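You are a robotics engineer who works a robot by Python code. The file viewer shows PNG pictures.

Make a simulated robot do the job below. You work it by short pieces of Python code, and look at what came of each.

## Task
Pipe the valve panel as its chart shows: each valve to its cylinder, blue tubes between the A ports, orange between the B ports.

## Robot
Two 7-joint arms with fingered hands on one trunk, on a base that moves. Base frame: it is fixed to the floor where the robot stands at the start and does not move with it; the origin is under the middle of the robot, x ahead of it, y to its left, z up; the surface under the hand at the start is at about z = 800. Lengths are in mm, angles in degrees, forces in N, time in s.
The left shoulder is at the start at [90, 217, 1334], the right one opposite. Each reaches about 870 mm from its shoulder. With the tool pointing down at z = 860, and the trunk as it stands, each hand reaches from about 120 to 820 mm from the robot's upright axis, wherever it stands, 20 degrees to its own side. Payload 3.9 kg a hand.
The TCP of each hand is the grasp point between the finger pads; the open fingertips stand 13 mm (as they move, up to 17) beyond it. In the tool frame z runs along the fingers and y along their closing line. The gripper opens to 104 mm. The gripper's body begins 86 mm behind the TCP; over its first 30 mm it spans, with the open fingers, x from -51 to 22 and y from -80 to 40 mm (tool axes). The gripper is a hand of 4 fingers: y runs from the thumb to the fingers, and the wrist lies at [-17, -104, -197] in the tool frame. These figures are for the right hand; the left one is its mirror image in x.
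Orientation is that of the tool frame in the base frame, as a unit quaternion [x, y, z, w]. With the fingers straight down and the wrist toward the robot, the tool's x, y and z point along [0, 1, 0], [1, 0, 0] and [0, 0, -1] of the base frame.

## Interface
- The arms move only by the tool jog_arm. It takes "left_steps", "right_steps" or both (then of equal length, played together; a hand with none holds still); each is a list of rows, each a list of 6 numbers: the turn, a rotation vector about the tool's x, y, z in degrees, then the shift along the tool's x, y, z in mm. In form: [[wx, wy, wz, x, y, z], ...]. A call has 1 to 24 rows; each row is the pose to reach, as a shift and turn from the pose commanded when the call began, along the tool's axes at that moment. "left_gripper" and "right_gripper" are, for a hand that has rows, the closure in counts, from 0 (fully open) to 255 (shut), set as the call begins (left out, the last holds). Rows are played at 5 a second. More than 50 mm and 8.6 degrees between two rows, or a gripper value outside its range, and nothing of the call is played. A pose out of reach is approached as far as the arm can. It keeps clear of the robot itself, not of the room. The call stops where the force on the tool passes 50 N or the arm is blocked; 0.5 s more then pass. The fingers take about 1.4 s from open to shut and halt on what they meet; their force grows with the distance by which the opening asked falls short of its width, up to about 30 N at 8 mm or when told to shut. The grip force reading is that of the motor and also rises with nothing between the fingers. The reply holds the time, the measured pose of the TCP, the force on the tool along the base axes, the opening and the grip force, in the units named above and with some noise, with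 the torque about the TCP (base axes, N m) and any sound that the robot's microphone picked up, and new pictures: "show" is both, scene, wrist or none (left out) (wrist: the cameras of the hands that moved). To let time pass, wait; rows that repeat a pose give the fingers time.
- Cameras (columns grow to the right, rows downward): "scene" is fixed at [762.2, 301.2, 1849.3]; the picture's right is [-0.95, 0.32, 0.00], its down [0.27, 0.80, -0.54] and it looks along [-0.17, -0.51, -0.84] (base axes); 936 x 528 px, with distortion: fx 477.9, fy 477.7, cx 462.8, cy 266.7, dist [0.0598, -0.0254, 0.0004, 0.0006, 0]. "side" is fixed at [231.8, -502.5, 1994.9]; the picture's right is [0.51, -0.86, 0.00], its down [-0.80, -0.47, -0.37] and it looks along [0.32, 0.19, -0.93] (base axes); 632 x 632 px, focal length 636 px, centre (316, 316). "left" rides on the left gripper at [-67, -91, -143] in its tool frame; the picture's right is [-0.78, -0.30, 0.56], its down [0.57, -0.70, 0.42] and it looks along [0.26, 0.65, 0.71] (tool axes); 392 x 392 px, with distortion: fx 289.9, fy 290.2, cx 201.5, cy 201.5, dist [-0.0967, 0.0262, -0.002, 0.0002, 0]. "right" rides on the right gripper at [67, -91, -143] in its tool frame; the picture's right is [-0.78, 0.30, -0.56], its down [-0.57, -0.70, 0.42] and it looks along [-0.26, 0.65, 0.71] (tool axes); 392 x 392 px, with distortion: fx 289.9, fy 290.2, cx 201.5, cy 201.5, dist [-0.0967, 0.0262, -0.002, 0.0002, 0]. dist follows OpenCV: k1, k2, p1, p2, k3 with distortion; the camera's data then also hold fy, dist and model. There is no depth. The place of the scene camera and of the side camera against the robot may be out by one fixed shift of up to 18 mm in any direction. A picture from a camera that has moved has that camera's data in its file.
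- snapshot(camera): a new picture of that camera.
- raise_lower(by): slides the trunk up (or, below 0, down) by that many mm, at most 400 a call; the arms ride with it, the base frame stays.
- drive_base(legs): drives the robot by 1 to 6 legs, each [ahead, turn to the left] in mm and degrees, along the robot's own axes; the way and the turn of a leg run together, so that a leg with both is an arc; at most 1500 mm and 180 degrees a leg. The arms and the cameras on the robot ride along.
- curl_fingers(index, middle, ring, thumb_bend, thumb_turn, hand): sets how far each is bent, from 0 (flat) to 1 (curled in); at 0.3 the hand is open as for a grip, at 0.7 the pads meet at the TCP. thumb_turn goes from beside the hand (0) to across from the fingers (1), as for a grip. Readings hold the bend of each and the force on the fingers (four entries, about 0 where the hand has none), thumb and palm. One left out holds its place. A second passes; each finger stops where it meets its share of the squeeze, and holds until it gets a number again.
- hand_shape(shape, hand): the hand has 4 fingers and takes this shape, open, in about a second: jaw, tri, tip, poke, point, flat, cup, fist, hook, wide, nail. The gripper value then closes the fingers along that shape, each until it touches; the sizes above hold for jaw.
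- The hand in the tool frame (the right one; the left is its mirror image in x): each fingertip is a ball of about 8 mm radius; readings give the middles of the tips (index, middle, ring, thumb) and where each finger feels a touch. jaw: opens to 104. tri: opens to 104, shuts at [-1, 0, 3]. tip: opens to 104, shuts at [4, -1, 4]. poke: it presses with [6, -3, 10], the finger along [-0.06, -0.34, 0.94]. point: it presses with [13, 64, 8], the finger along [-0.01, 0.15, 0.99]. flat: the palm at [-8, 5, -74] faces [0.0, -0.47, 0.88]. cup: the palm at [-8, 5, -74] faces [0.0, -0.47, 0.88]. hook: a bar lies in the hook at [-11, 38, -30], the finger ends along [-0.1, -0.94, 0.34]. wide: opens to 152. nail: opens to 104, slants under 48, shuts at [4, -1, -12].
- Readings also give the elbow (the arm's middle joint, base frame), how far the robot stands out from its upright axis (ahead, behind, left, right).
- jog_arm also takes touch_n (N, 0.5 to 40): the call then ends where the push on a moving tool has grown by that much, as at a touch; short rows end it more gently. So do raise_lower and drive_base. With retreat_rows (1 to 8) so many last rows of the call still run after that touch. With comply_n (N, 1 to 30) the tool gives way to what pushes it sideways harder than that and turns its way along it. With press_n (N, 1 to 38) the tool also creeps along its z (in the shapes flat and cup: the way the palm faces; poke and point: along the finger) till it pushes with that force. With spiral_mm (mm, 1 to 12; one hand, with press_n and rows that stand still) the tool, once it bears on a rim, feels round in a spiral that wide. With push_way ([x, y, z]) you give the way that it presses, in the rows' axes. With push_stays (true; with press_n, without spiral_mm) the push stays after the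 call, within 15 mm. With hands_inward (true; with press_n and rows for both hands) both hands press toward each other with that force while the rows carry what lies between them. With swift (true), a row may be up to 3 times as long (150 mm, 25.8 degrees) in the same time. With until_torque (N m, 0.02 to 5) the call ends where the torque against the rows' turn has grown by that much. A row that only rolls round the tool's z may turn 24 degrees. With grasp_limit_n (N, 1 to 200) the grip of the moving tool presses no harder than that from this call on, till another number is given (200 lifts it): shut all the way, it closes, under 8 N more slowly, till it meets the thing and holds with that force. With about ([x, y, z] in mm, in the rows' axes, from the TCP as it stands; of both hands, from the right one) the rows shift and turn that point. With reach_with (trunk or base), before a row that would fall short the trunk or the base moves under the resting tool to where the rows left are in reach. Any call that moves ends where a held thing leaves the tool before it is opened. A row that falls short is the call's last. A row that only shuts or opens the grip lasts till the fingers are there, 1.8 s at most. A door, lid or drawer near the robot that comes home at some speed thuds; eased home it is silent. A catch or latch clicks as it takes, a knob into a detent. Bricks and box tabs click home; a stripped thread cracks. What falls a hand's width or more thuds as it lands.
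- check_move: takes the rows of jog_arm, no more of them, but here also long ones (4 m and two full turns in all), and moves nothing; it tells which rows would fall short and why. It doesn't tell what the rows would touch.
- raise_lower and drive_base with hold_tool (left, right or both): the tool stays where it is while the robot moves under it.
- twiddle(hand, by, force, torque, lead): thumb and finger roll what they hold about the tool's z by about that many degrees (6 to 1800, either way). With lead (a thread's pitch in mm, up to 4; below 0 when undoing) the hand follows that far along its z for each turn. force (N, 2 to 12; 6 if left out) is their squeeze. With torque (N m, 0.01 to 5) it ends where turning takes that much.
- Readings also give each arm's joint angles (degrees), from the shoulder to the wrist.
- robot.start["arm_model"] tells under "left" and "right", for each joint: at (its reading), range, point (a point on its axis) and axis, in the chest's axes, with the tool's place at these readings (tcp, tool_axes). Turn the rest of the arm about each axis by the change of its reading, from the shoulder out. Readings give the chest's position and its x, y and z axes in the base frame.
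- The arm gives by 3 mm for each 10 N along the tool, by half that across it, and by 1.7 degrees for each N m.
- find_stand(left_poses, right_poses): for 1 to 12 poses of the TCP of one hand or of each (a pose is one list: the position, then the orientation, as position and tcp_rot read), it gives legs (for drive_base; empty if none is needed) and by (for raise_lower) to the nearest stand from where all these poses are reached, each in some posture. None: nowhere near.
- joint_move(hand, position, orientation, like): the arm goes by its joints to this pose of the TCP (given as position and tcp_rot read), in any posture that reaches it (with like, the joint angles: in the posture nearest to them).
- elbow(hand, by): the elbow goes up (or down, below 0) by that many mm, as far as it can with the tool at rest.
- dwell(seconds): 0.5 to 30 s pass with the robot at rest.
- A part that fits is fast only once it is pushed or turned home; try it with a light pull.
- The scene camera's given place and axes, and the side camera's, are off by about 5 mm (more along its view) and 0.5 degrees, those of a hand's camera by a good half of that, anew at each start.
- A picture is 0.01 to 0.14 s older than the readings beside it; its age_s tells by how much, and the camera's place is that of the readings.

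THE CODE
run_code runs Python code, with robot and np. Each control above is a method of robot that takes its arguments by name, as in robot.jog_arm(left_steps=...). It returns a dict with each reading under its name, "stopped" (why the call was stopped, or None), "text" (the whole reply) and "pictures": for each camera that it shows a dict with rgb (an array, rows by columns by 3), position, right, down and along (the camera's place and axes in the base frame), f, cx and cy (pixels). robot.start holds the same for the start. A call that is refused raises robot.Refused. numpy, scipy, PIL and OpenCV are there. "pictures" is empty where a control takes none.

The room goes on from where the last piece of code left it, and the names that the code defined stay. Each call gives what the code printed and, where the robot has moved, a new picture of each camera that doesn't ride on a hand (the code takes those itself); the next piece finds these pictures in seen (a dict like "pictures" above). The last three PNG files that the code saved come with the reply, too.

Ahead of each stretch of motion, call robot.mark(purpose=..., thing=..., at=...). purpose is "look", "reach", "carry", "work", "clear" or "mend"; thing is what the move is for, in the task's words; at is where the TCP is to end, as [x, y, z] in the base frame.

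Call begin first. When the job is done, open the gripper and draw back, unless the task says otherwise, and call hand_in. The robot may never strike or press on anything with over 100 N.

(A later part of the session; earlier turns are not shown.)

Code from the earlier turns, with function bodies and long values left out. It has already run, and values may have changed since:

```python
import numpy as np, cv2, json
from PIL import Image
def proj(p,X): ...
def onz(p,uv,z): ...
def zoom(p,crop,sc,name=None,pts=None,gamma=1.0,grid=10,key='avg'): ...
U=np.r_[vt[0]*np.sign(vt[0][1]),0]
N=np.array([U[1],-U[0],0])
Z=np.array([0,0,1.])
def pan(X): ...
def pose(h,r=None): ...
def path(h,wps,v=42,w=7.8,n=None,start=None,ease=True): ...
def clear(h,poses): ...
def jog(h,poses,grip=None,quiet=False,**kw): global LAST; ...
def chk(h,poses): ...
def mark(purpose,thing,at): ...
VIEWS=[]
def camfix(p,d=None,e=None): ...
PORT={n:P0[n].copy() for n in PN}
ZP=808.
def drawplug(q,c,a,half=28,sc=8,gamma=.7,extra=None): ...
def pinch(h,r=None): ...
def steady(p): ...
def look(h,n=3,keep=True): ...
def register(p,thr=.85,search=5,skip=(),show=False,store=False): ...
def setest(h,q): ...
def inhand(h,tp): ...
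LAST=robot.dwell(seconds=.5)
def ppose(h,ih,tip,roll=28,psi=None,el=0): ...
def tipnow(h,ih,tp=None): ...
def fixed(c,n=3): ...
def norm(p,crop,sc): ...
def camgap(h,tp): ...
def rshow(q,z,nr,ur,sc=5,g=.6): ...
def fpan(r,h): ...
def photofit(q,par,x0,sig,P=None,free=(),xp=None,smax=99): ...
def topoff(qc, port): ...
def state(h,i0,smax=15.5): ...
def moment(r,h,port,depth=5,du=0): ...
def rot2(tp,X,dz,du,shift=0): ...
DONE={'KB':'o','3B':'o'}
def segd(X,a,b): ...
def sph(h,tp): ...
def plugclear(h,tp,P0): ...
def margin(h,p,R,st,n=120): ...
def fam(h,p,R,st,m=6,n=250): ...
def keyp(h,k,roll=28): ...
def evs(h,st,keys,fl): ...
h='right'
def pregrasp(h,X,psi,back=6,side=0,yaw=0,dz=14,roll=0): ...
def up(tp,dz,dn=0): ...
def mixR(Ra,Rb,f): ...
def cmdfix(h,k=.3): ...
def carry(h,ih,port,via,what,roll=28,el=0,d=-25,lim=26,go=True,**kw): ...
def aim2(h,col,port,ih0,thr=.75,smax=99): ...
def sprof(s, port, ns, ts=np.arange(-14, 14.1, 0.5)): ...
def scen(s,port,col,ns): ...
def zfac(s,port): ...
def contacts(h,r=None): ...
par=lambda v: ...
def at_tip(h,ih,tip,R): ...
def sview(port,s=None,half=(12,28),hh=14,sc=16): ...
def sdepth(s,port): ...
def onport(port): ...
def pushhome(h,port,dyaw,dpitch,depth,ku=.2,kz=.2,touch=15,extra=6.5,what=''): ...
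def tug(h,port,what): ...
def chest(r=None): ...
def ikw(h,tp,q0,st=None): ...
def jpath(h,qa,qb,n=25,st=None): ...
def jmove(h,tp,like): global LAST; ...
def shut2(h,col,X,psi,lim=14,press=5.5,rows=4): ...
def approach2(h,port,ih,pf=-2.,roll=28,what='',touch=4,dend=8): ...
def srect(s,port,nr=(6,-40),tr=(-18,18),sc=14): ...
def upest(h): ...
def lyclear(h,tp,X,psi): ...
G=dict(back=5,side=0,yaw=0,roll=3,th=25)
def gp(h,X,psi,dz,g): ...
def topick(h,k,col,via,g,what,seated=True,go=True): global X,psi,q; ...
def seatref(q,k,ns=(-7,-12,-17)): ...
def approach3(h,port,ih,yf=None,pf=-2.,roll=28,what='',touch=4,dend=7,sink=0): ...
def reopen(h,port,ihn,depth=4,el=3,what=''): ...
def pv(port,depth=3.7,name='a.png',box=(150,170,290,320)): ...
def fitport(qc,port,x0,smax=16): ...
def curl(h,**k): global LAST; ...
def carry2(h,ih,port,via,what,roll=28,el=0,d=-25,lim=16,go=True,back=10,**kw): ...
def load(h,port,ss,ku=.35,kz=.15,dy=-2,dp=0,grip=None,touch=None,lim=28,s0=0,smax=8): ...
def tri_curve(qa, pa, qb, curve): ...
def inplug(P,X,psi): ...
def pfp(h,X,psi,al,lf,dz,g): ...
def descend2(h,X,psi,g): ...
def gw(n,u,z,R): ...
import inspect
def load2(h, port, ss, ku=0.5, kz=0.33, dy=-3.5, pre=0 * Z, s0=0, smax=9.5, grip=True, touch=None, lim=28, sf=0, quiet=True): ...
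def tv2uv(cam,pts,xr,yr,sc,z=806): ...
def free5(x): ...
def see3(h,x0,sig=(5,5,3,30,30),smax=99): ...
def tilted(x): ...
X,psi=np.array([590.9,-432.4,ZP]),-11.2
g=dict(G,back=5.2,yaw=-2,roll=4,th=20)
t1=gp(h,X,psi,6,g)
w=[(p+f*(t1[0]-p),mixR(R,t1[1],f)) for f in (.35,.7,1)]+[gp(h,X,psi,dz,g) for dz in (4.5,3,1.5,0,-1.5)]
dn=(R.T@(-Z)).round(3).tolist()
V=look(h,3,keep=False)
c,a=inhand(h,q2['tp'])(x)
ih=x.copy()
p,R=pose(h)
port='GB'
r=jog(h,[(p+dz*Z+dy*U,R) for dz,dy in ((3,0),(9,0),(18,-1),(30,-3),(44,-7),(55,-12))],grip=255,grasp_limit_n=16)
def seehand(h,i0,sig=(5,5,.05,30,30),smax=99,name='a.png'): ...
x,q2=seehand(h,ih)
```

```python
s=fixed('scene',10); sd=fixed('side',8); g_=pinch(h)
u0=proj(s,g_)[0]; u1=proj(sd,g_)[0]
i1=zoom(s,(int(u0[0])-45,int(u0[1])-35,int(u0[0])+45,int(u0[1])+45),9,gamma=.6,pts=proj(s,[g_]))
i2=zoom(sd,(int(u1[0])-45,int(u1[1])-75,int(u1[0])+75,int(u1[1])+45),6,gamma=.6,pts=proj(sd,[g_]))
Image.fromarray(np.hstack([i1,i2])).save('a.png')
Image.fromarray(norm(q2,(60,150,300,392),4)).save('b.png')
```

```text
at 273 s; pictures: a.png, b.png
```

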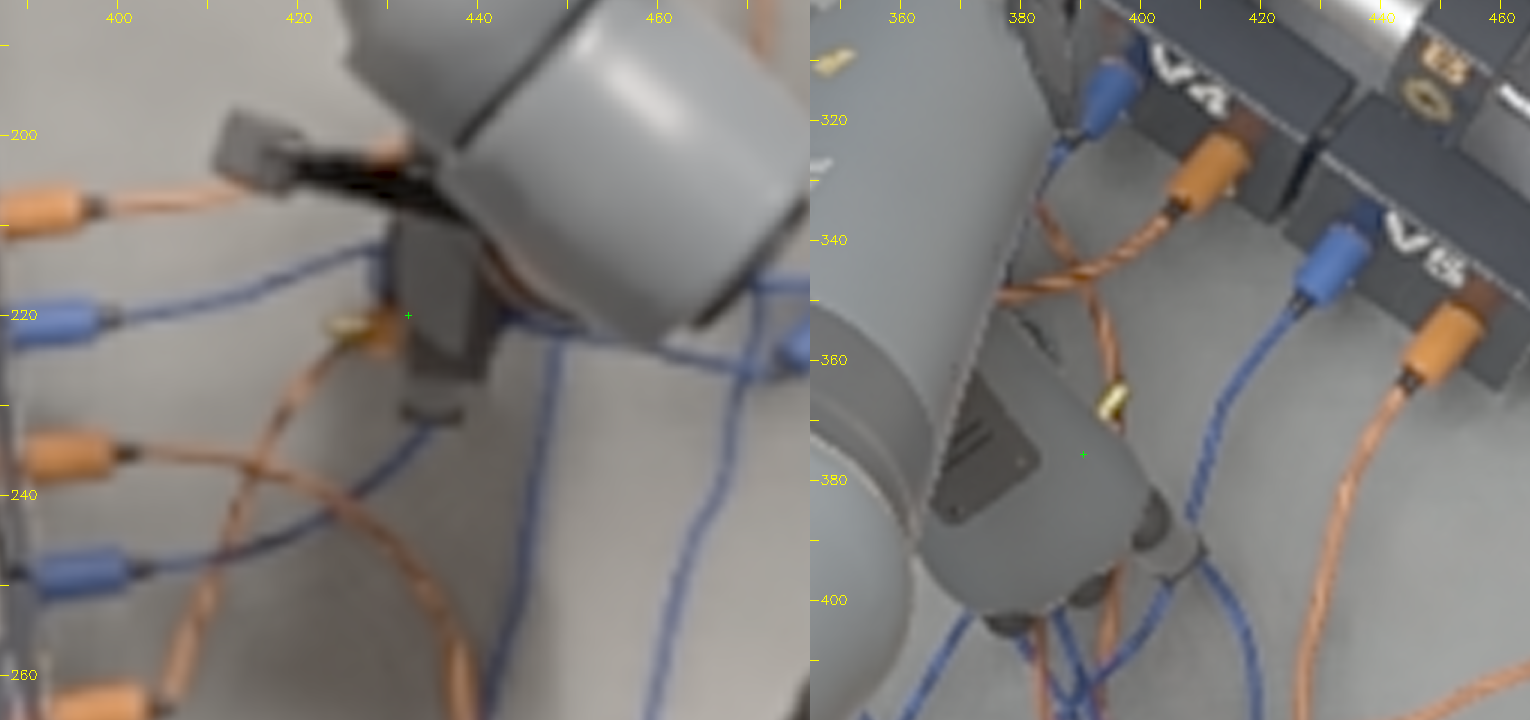

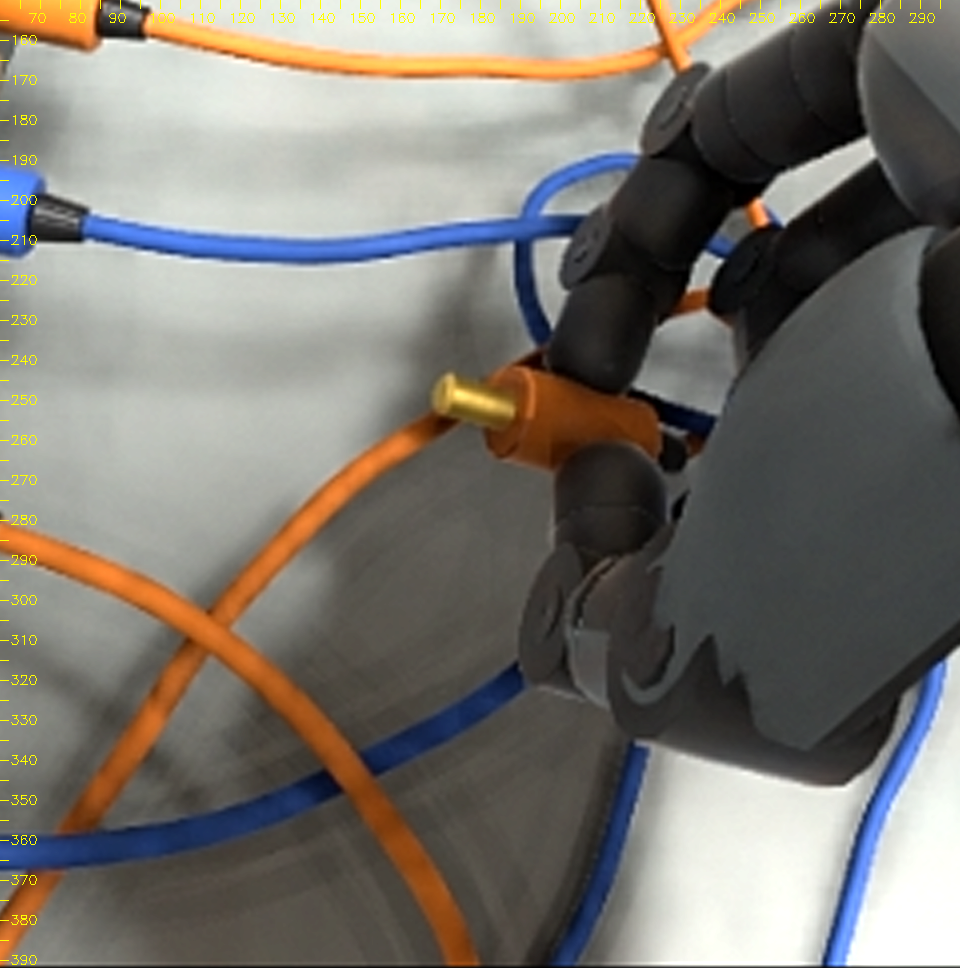

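```python
def tri2(qa,pa,qb,curve,zr=(800,1000)):
    cv=np.array(curve,float); t=np.linspace(0,len(cv)-1,300); cv=np.c_[np.interp(t,np.arange(len(cv)),cv[:,0]),np.interp(t,np.arange(len(cv)),cv[:,1])]
    out=[]
    for u in pa:
        zs=np.arange(*zr,.5); P=np.array([onz(qa,np.array([u],float),z)[0] for z in zs]); uv=proj(qb,P)
        d=np.linalg.norm(uv[:,None]-cv[None],axis=2).min(1); out.append(np.r_[P[d.argmin()],d.min()])
    return np.array(out)
print('pinch',g_.round(1))
cs=[(406,261),(410,250),(414.5,237.5),(419,228.5),(424,223),(429,219)]
print(tri2(q2,[(84,353),(112,306),(140,275),(168,256),(190,241)],s,cs,(800,900)).round(1))
cd=[(383,334),(391,345),(395,358),(396.5,372),(396,396),(394.5,410)]
print(tri2(q2,[(112,306),(140,275),(168,256),(190,241),(233,225)],sd,cd,(800,900)).round(1))
cb=[(410,394),(416,402),(419,411),(419.5,420)]
print(tri2(q2,[(195,234),(190,217),(194,199),(205,192),(217,190)],sd,[(398,380)]+cb,(800,900)).round(1))
print(tri2(q2,[(70,362),(120,354),(160,336),(188,320)],s,[(404,248),(412,247),(424,242),(430,237),(435,232),(440,227)],(800,900)).round(1))
```

```text
pinch [ 583.9 -442.6  865.4]
[[ 652.7 -392.8  855.5    0. ]
 [ 639.9 -417.1  848.     0. ]
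 [ 624.4 -432.9  855.     0. ]
 [ 608.3 -442.4  860.5    0. ]
 [ 593.  -454.1  856.     0. ]]
[[ 639.5 -414.8  859.5    0.1]
 [ 624.2 -433.9  851.5    0.7]
 [ 614.1 -429.4  895.5    0. ]
 [ 598.1 -445.3  876.5    0. ]
 [ 559.  -469.1  850.     0.1]]
[[ 587.1 -462.5  848.5    0. ]
 [ 584.  -486.7  827.5    0.1]
 [ 577.6 -507.2  821.5    0.8]
 [ 572.6 -503.9  838.     0. ]
 [ 571.9 -489.9  862.5    0.1]]
[[ 659.9 -389.2  849.5    0.1]
 [ 635.  -391.5  849.5    0.1]
 [ 613.2 -399.5  847.5    0. ]
 [ 597.1 -406.7  851.     0. ]]
at 273 s; pictures: none, as the robot has not moved
```

```python
p,R=pose(h)
ihn=np.array([2.8,2.5,-3.2,7,0]); tgt=ppose(h,ihn,PORT['GB']-25*N-25*Z)
d=27*N+20*Z-6*U
r=jog(h,[(p+f*d,mixR(R,tgt[1],.3*f)) for f in (.25,.55,.85,1)])
print(contacts(h))
x,q2=seehand(h,x)
s=fixed('scene',8); u0=proj(s,pinch(h))[0]
Image.fromarray(np.hstack([zoom(s,(int(u0[0])-35,int(u0[1])-35,int(u0[0])+75,int(u0[1])+55),8,gamma=.6),norm(q2,(100,150,280,330),4)])).save('b.png')
```

```text
t=274.0 stop=None right pos=[ 608.7 -452.5  873.2] pan=[ -87.1 -171.9  873.2] F=[0.0, -0.1, -0.1] T=[0.01, -0.03, -0.01] w=4.5 gf=15.8 ff=[15.4, 0.0, 0.0, 0.1, 14.6, 0.1]
   tips [8.3, 7.9, -10.2] [-1.6, -12.8, -12.6] q [82.9, 64.8, -117.4, 65.8, -93.3, 60.2, -32.4] chest z 1248.8
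   extra {'right_touch': [[3.6, 4.2, -6.7], None, None, [2.2, -8.1, -7.7]], "right joints allow a turn about the tool's z of": [90.0, -80.0]}
[array([ 0.1, -6. , -5.8]), array([ 1. ,  6.3, -4.7])]
  in hand [ 2.58  2.34 -2.96  2.92 20.18] 3.01 axis [-5.1 16. ]
at 274 s; pictures: scene, side, a.png, b.png
```

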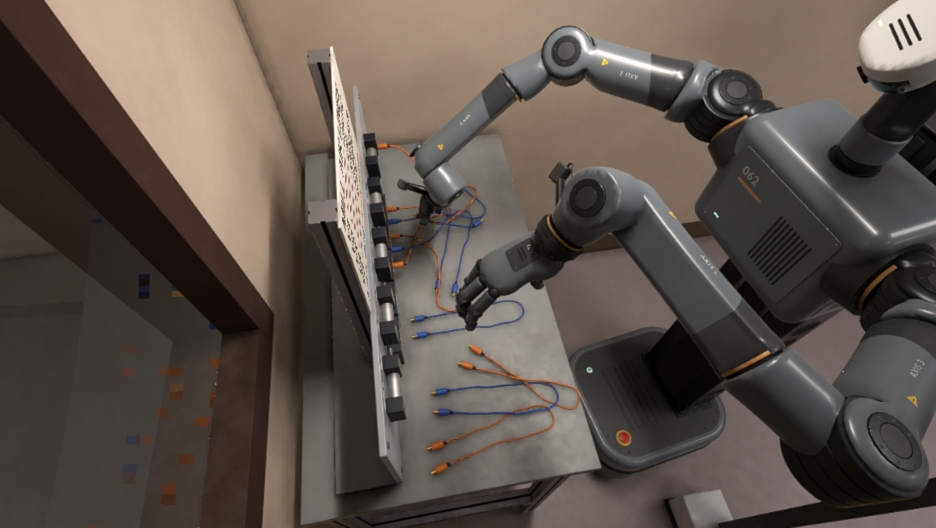

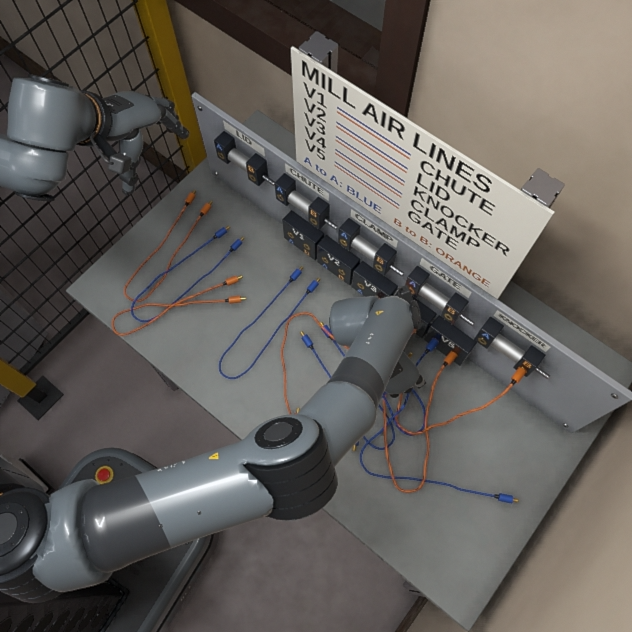

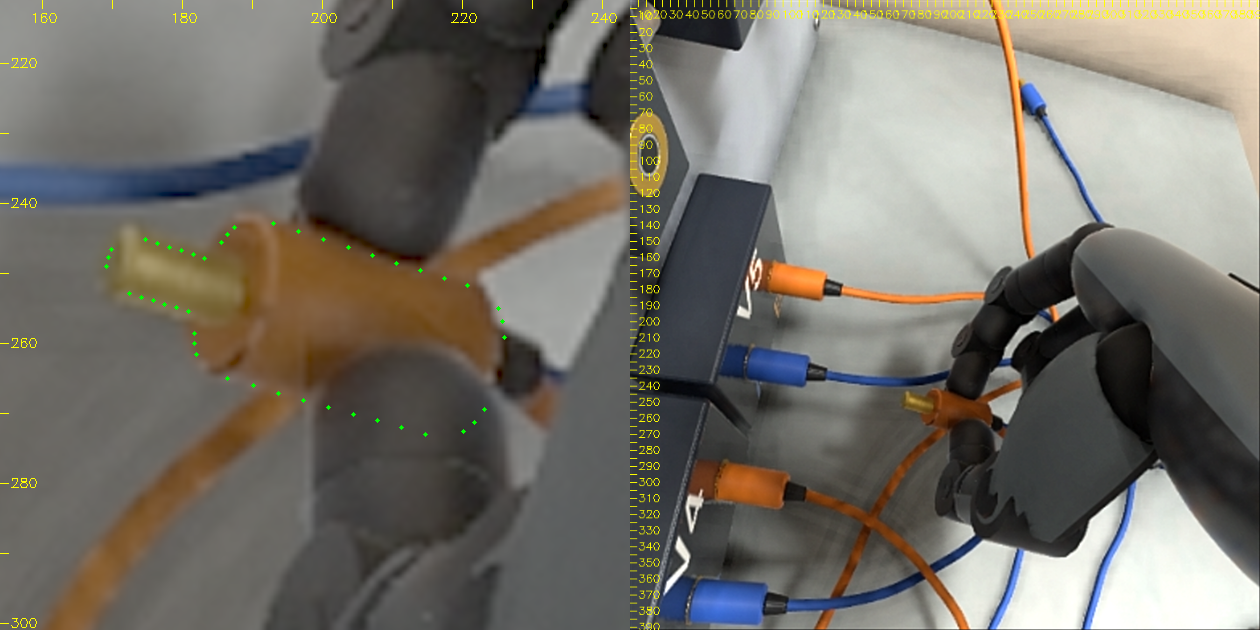

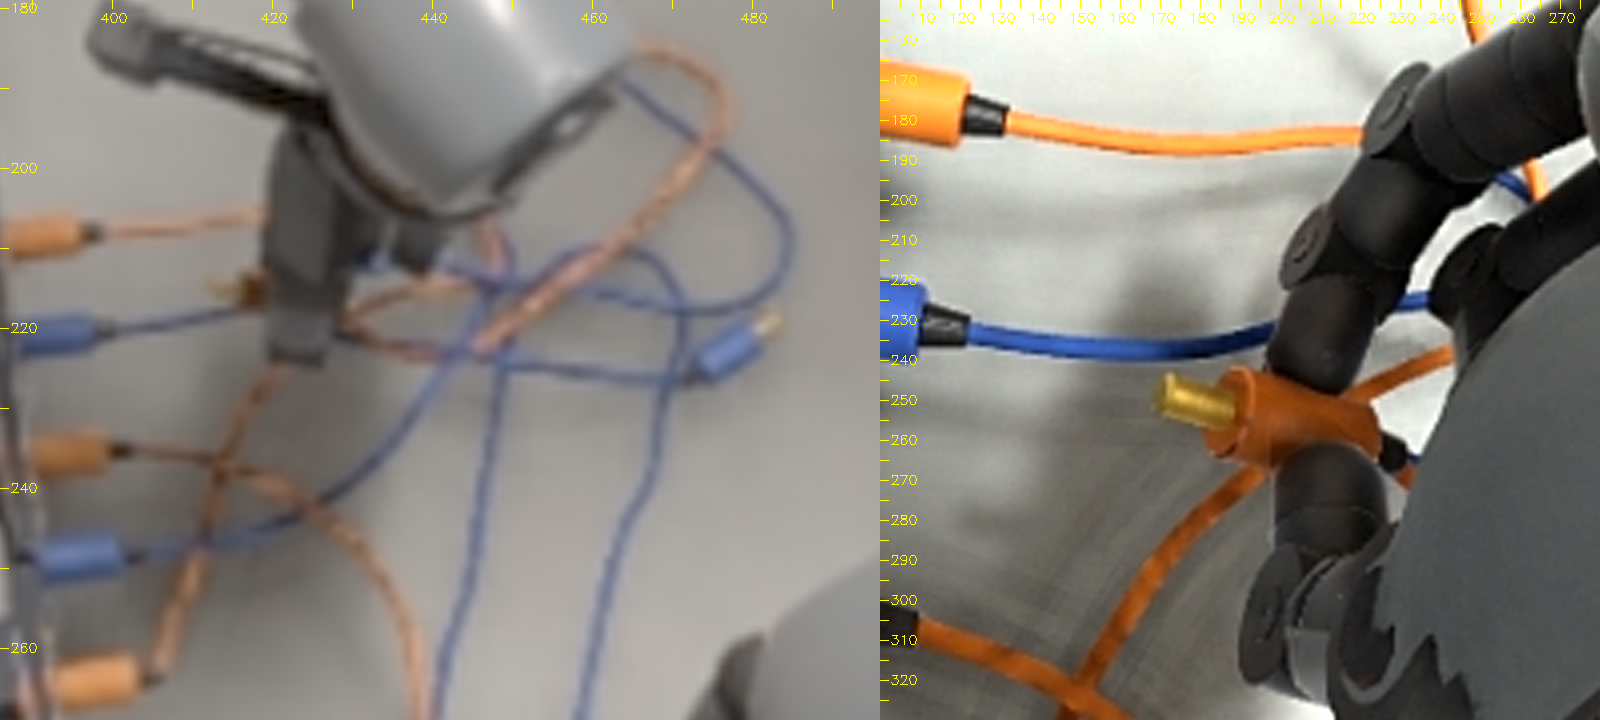

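```python
ih=x.copy(); ihe=np.array([2.7,2.4,-3.6,4,-3.])
ZB=PORT['GB'][2]-16
Rf=ppose(h,ihe,PORT['GB'],28)[1]
T0=PORT['GB']+5*N; T0[2]=ZB-3
a0=at_tip(h,ih,T0-5*Z-16*N-2*U,Rf); a1=at_tip(h,ih,T0-4*Z-2*U,Rf); a2=at_tip(h,ih,T0-2*U,Rf); a3=at_tip(h,ihe,T0+1.2*N+1*U,Rf)
print([pan(a[0])[0].round(1) for a in(a0,a1,a2,a3)],camgap(h,a3),clear(h,[a1,a2,a3]))
w=path(h,[a0,a1],v=22)
c=chk(h,w+[a2,a3])
if c['text'].startswith('every row'):
    mark('carry','orange tube of V5 B to GATE port B',a1[0]); r=jog(h,w[:-3]); 
    V=look(h,3); q2=register(V,thr=.7); setest(h,q2)
    x,pf,P,rms=photofit(q2,inhand(h,q2['tp']),ih,[5,5,.05,30,30]); print(x.round(2),rms,(pan(tipnow(h,x)[0])-pan(PORT['GB'])).round(1),contacts(h))
    Image.fromarray(zoom(q2,(0,100,300,392),3,gamma=.6,pts=proj(q2,np.array([PORT['GB']+du*U+dz*Z for du in(-13,0,13) for dz in(-16,0)])))).save('a.png')
```

```text
[array([ -33.4, -185.8,  932.8]), array([ -17.4, -185.8,  933.8]), array([ -17.4, -185.8,  937.8]), array([ -18.2, -187.7,  946. ])] ('cam n max', np.float64(9.3), 'z', np.float64(1130.0), np.float64(1160.0), 'u', np.float64(-193.0)) ('table', (np.float64(126.7), 0, 1), 'panel', (np.float64(7.0), 0, 5))
check: every row is in reach
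right fingertips at the last pose, as now bent (base frame): [[672.0, -493.0, 953.0], [638.0, -488.0, 990.0], [621.0, -476.0, 992.0], [672.0, -473.0, 963.0]] ('table', (np.float64(84.1), 0, 0), 'panel', (np.float64(7.0), 5, 5))
t=275.8 stop=None right pos=[ 632.6 -466.4  920.5] pan=[ -61.4 -182.   920.5] F=[0.2, 0.0, 0.9] T=[0.0, 0.03, 0.0] w=4.5 gf=16.0 ff=[15.3, 0.0, 0.0, 0.0, 14.7, 0.0]
   tips [8.3, 7.9, -10.2] [-1.6, -12.8, -12.6] q [83.0, 71.8, -112.0, 64.4, -85.4, 57.4, -42.1] chest z 1248.8
   extra {'right_touch': [[4.5, 4.1, -6.0], None, None, [2.4, -7.8, -8.1]], "right joints allow a turn about the tool's z of": [60.0, -80.0]}
  reg ['GB', 'KA'] shift [-0.51 -0.11  0.5  -0.01  0.    0.02] res [0.1 0.1]
[ 2.23  2.54 -2.96  1.57 14.42] 3.826990768945341 [[-37.3   4.  -38.9]] [array([ 1.3, -6.1, -6. ]), array([ 0.9,  6. , -4.3])]
at 276 s; pictures: scene, side, a.png
```

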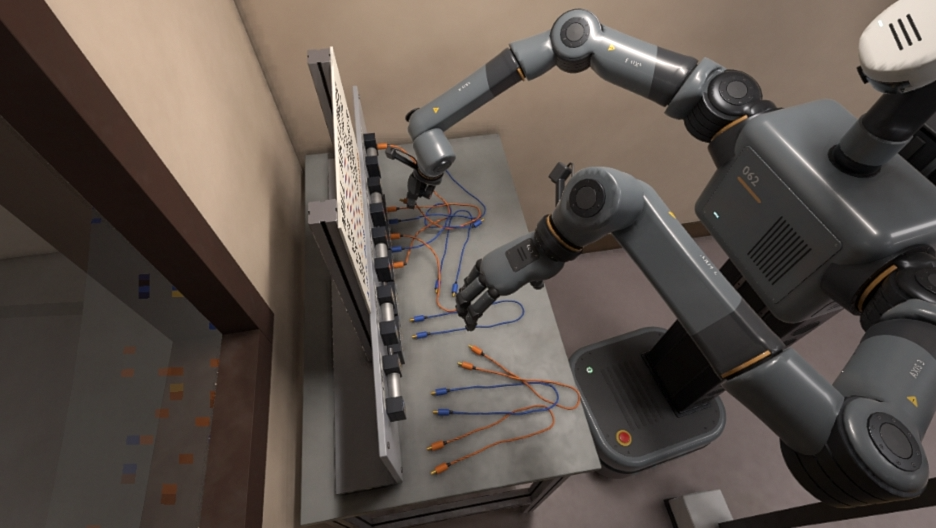

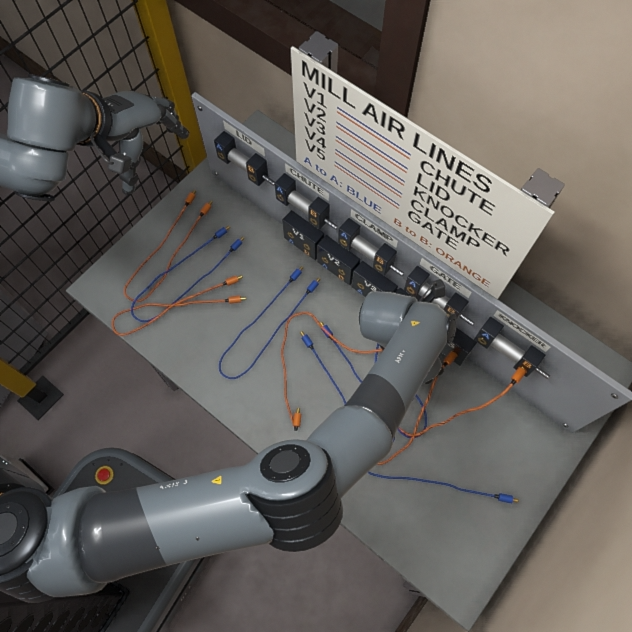

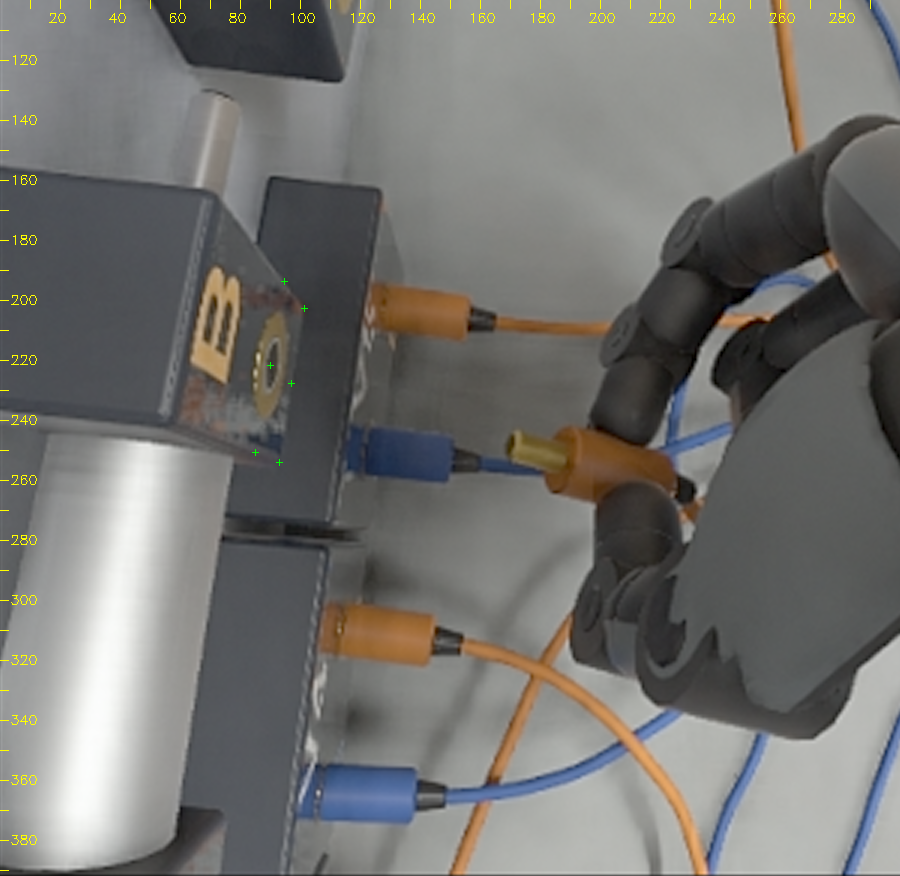

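```python
w=path(h,[up(a0,-1),up(a1,-1)],v=16)
mark('work','level the orange plug in the pinch against the GATE head',a3[0])
r=jog(h,w,quiet=True)
w=[(a1[0]+f*(a3[0]-a1[0]),Rf) for f in (.25,.5,.75,1)]
r=jog(h,w,touch_n=3.5); print(contacts(h))
x,q2=seehand(h,np.array([2.6,2.4,-3.4,4,0]),smax=15.5)
```

```text
t=279.5 stop=stopped in row 4 (right hand): the force on the tool changed by as much as was asked; the commanded pose now lies on the row's line, as far along as the tool got right pos=[ 677.4 -480.6  943.8] pan=[ -14.9 -189.2  943.8] F=[-0.3, -0.8, -2.0] T=[-0.01, 0.01, 0.01] w=3.7 gf=16.1 ff=[15.6, 0.0, 0.2, 0.0, 14.0, 0.1]
   tips [8.3, 7.9, -10.2] [-1.6, -12.8, -12.6] q [78.5, 68.7, -105.7, 51.0, -74.8, 56.6, -54.9] chest z 1249.2
   extra {'right_touch': [[4.4, 3.9, -5.3], None, None, [2.8, -8.0, -8.6]], "right joints allow a turn about the tool's z of": [30.0, -170.0], 'stopped in row 4 (right hand)': "the force on the tool changed by as much as was asked; the commanded pose now lies on the row's line, as far along as the tool got"}
[array([ 1.5, -5.9, -6.7]), array([ 1.1,  6.1, -3.6])]
  in hand [ 3.4   3.11 -3.4   0.97  3.45] 5.46 axis [-5.6  4.2]
at 280 s; pictures: scene, side, a.png
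```

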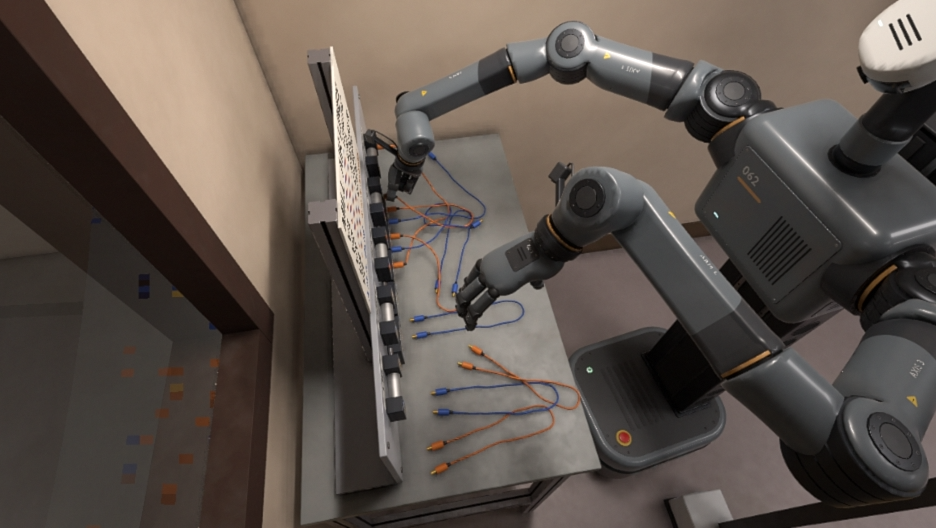

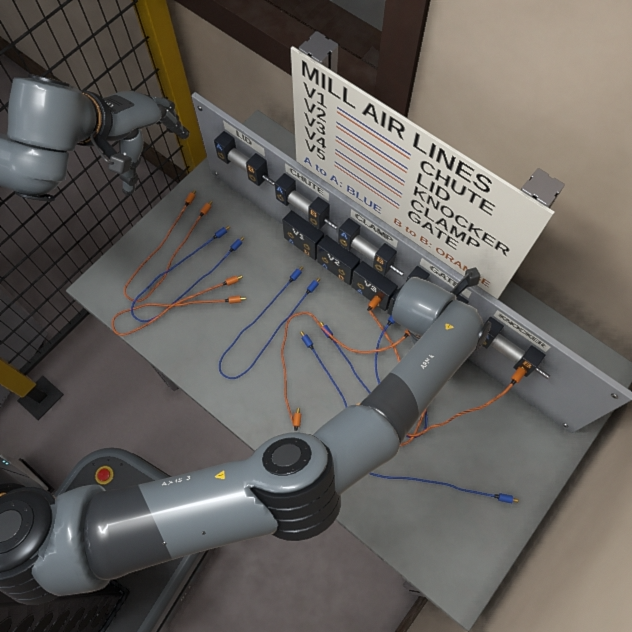

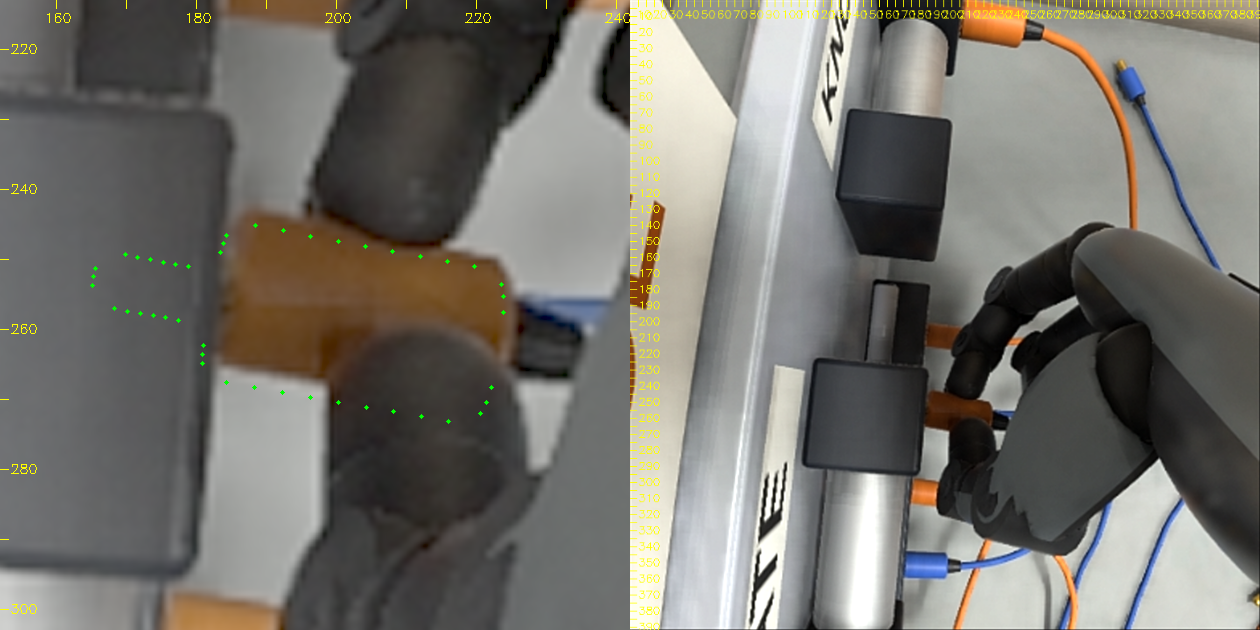

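```python
p,R=pose(h); cmdfix(h)
ih=np.array([2.6,2.5,-3.4,2,6.]); tgt=ppose(h,np.r_[ih[:4],3],PORT['GB']-23*N)
mark('carry','orange tube of V5 B to GATE port B',tgt[0])
w=[(p-3*N-1*Z,R),(p-10*N-1.5*Z,R),(p-19*N+1*Z,R),(.3*(p-22*N)+.7*tgt[0],mixR(R,tgt[1],.6)),tgt]
r=jog(h,w); print(contacts(h))
q,x,im=aim2(h,'o',port,ih)
s=fixed('scene',10); print(scen(s,port,'p',(-24,-26,-28,-30,-32)), zfac(s,port))
Image.fromarray(im).save('a.png'); Image.fromarray(srect(s,port,nr=(6,-60))).save('b.png')
```

```text
t=281.0 stop=None right pos=[ 645.  -476.8  964.4] pan=[ -47.5 -190.4  964.4] F=[-0.7, -0.7, -1.3] T=[0.02, -0.01, 0.01] w=3.7 gf=15.9 ff=[15.4, 0.1, 0.1, 0.0, 14.1, 0.0]
   tips [8.3, 7.9, -10.2] [-1.6, -12.8, -12.6] q [81.5, 75.2, -105.7, 59.4, -76.2, 61.2, -58.3] chest z 1249.2
   extra {'right_touch': [[3.9, 3.6, -6.5], None, None, [2.1, -8.1, -7.5]], "right joints allow a turn about the tool's z of": [40.0, -170.0]}
[array([ 0.6, -5.5, -5.8]), array([ 1. ,  6.3, -4.9])]
  no rings
  edge [ 2.4  2.  -3.4  4.  11.4] photo [ 2.6   1.81 -3.41  1.74  7.31] rms 5.3 
  tip rel port [-22.64  -2.74   0.39] axis [-2.4  3.9]
[(-0.2, 20), (-0.1, 29), (0.1, 34), (0.5, 36), (0.8, 40)] [-0.90949181  0.06799872]
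at 281 s; pictures: scene, side, a.png, b.png
```

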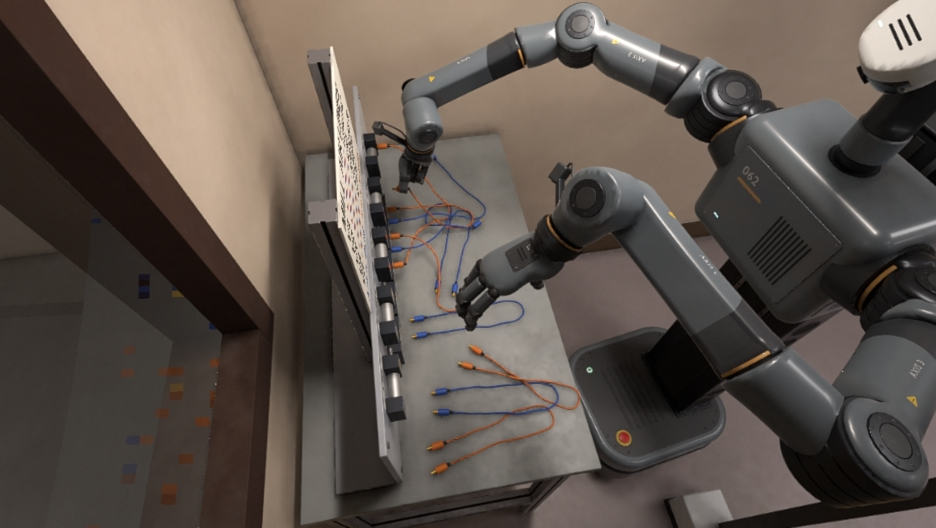

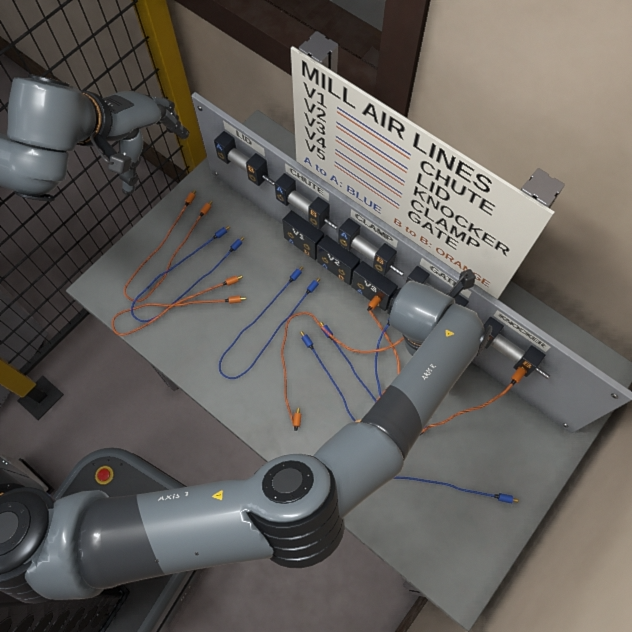

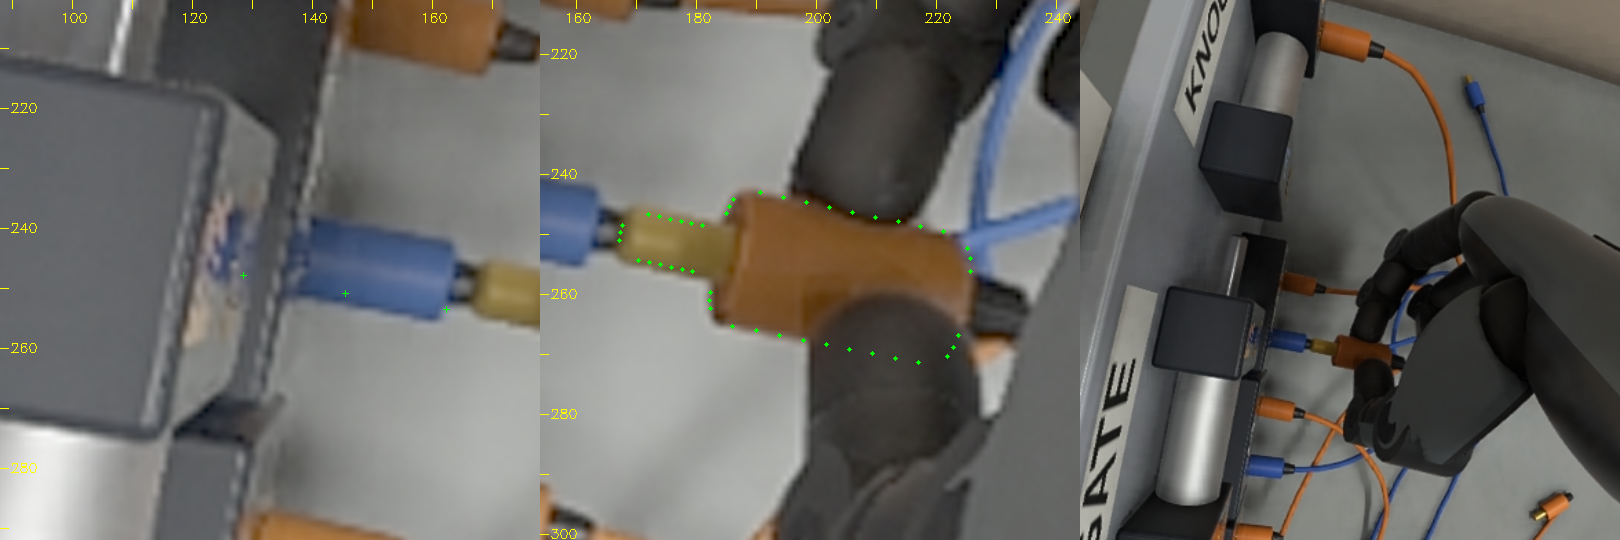

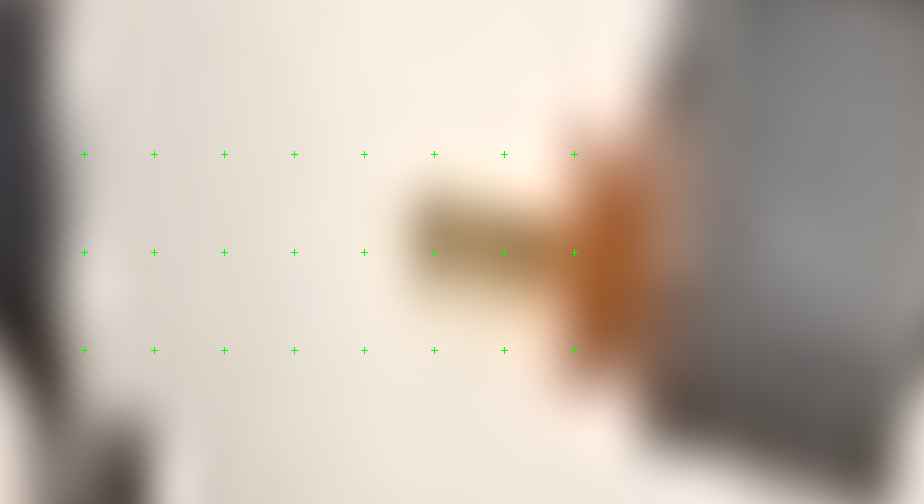

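```python
s=fixed('scene',16)
for k in DONE: print(k,scen(s,k,DONE[k],(-8,-12,-16,-20)))
print('held',scen(s,port,'o',(-35,-36.5,-38,-39.5)),scen(s,port,'p',(-24,-26,-28,-30,-32)))
V=look(h,4,keep=False); qc=camfix(V); qc['tp']=V['tcp']
for k in ('5A','5B','4B','KB'): print(seatref(qc,k))
def headpts(k): return np.array([PORT[k]+du*U+dz*Z+dn*N for du in(-13,13) for dz,dn in((-16,0),(34,0),(34,25))]+[PORT[k]])
qv=register(VIEWS[53+0] if False else VIEWS[-2],thr=.7)
i1=zoom(qv,(0,140,140,280),5,gamma=.55,pts=proj(qv,headpts('GB'))); i2=zoom(qc,(40,170,180,310),5,gamma=.55,pts=proj(qc,headpts('GB')))
Image.fromarray(np.hstack([i1,i2])).save('a.png'); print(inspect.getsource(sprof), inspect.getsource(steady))
```

```text
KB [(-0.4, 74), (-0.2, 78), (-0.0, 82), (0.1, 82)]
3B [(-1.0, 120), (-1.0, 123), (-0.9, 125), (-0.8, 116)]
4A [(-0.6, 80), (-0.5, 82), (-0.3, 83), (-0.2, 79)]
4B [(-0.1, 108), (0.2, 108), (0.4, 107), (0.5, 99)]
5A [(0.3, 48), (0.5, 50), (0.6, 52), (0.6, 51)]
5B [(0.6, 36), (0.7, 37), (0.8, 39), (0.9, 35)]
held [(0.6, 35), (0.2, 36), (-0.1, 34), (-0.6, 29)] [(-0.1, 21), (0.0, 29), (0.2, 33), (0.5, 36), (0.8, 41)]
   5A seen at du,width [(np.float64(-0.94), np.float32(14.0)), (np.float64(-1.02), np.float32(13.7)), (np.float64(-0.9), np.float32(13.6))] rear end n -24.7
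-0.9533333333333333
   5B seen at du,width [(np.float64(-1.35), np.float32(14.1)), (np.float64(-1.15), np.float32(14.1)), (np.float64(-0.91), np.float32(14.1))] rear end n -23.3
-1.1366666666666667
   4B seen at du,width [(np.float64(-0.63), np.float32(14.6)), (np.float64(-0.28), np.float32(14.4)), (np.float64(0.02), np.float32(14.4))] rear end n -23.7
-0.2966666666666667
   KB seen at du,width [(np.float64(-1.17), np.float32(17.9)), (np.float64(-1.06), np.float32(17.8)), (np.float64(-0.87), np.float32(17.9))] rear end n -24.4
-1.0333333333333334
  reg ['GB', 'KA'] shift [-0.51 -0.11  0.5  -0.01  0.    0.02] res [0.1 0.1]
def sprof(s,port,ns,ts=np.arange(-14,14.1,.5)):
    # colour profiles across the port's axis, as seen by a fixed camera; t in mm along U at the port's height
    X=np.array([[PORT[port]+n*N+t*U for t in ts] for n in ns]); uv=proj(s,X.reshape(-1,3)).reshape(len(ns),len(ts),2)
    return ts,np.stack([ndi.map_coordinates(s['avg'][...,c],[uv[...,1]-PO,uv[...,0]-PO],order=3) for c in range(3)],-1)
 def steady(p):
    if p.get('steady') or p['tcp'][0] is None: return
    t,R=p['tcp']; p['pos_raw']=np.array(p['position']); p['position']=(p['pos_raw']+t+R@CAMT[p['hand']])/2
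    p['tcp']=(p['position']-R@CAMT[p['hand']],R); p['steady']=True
at 281 s; pictures: a.png
```

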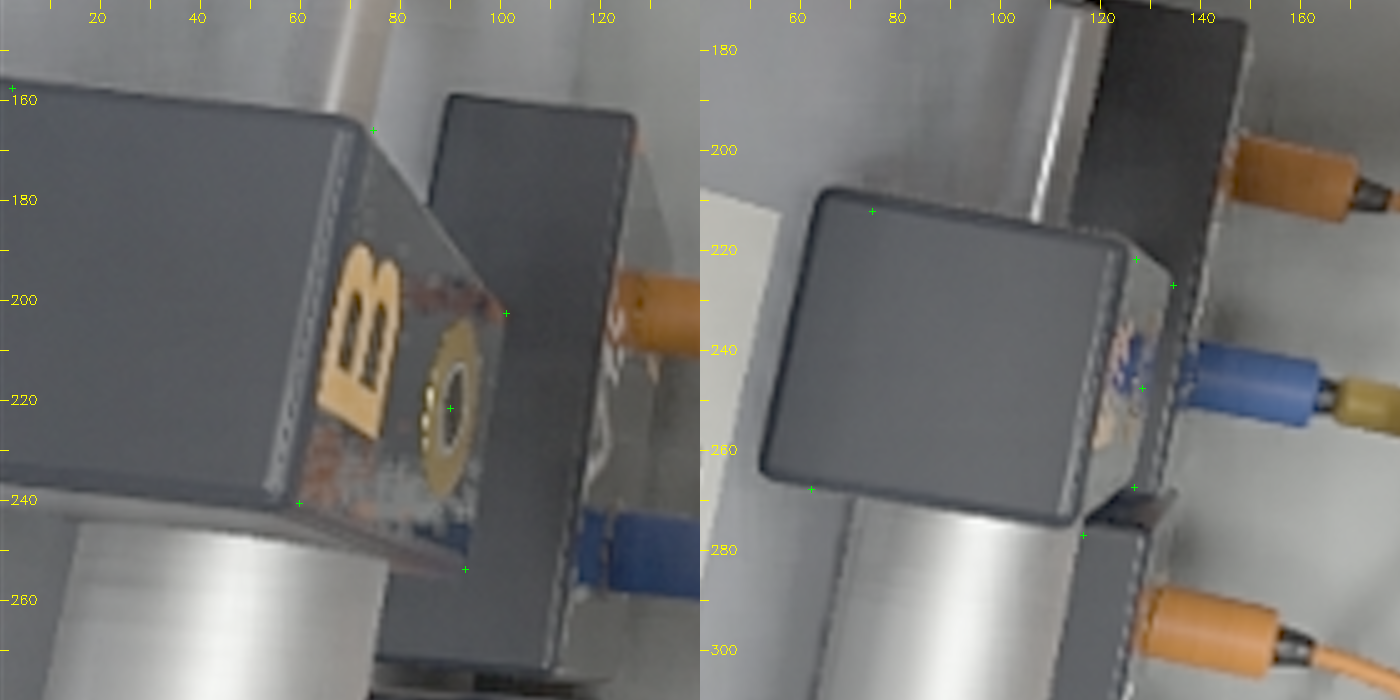

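```python
setest(h,qc)
x,pf,P,rms=photofit(qc,inhand(h,qc['tp']),np.r_[x[:2],-4.0,x[3:]],[5,5,.05,30,30]); t_,a_=tipnow(h,x); rel_=(pan(t_)-pan(PORT[port]))[0]; print(x.round(2),rel_.round(2))
ih=x.copy()
LAST[h+'_position']+=1.0*U+(-.5-rel_[2])*Z
print((pan(tipnow(h,ih)[0])-pan(PORT[port])).round(2))
r,ihf=approach3(h,port,ih,yf=3,pf=3,what='orange tube of V5 B into GATE port B',touch=3.5,sink=0,dend=7)
moment(r,h,port,depth=3); print(contacts(h))
xs,im=state(h,ihf); Image.fromarray(im).save('a.png')
```

```text
[ 2.58  1.54 -4.    1.67  7.24] [-22.73  -2.55  -0.46]
[[-22.73  -1.55  -0.5 ]]
  last row 27.9 at home ('cam n max', np.float64(31.6), 'z', np.float64(1147.0), np.float64(1178.0), 'u', np.float64(-192.0)) ('table', (np.float64(159.4), 0, 1), 'panel', (np.float64(2.0), 0, 5))
t=283.9 stop=stopped in row 11 (right hand): the force on the tool changed by as much as was asked; the commanded pose now lies on the row's line, as far along as the tool got right pos=[ 669.6 -479.9  964.1] pan=[ -22.8 -189.7  964.1] F=[-0.1, 1.4, 0.5] T=[0.02, 0.03, 0.01] w=3.2 gf=16.1 ff=[15.3, 0.0, 0.1, 0.0, 16.2, 0.0]
   tips [8.3, 7.9, -10.2] [-2.0, -13.4, -12.4] q [79.9, 68.5, -104.2, 48.0, -73.2, 64.0, -62.9] chest z 1249.2
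   extra {'right_touch': [[4.0, 4.5, -5.4], None, None, [1.8, -8.0, -7.3]], "right joints allow a turn about the tool's z of": [30.0, -70.0], 'stopped in row 11 (right hand)': "the force on the tool changed by as much as was asked; the commanded pose now lies on the row's line, as far along as the tool got"}
   F n,u,z [-0.3  1.4  0.5] moment about tip n,u,z [ 30.  49. -25.] []
[array([ 1. , -6.4, -6.8]), array([ 0.8,  6.3, -5.2])]
   fit [ 2.68  1.63 -4.01  3.91  6.17] 6.2 axis [-0.4  2.8] [[ 2.6 -1.  -0.7]] 25.0
at 284 s; pictures: scene, side, a.png
```

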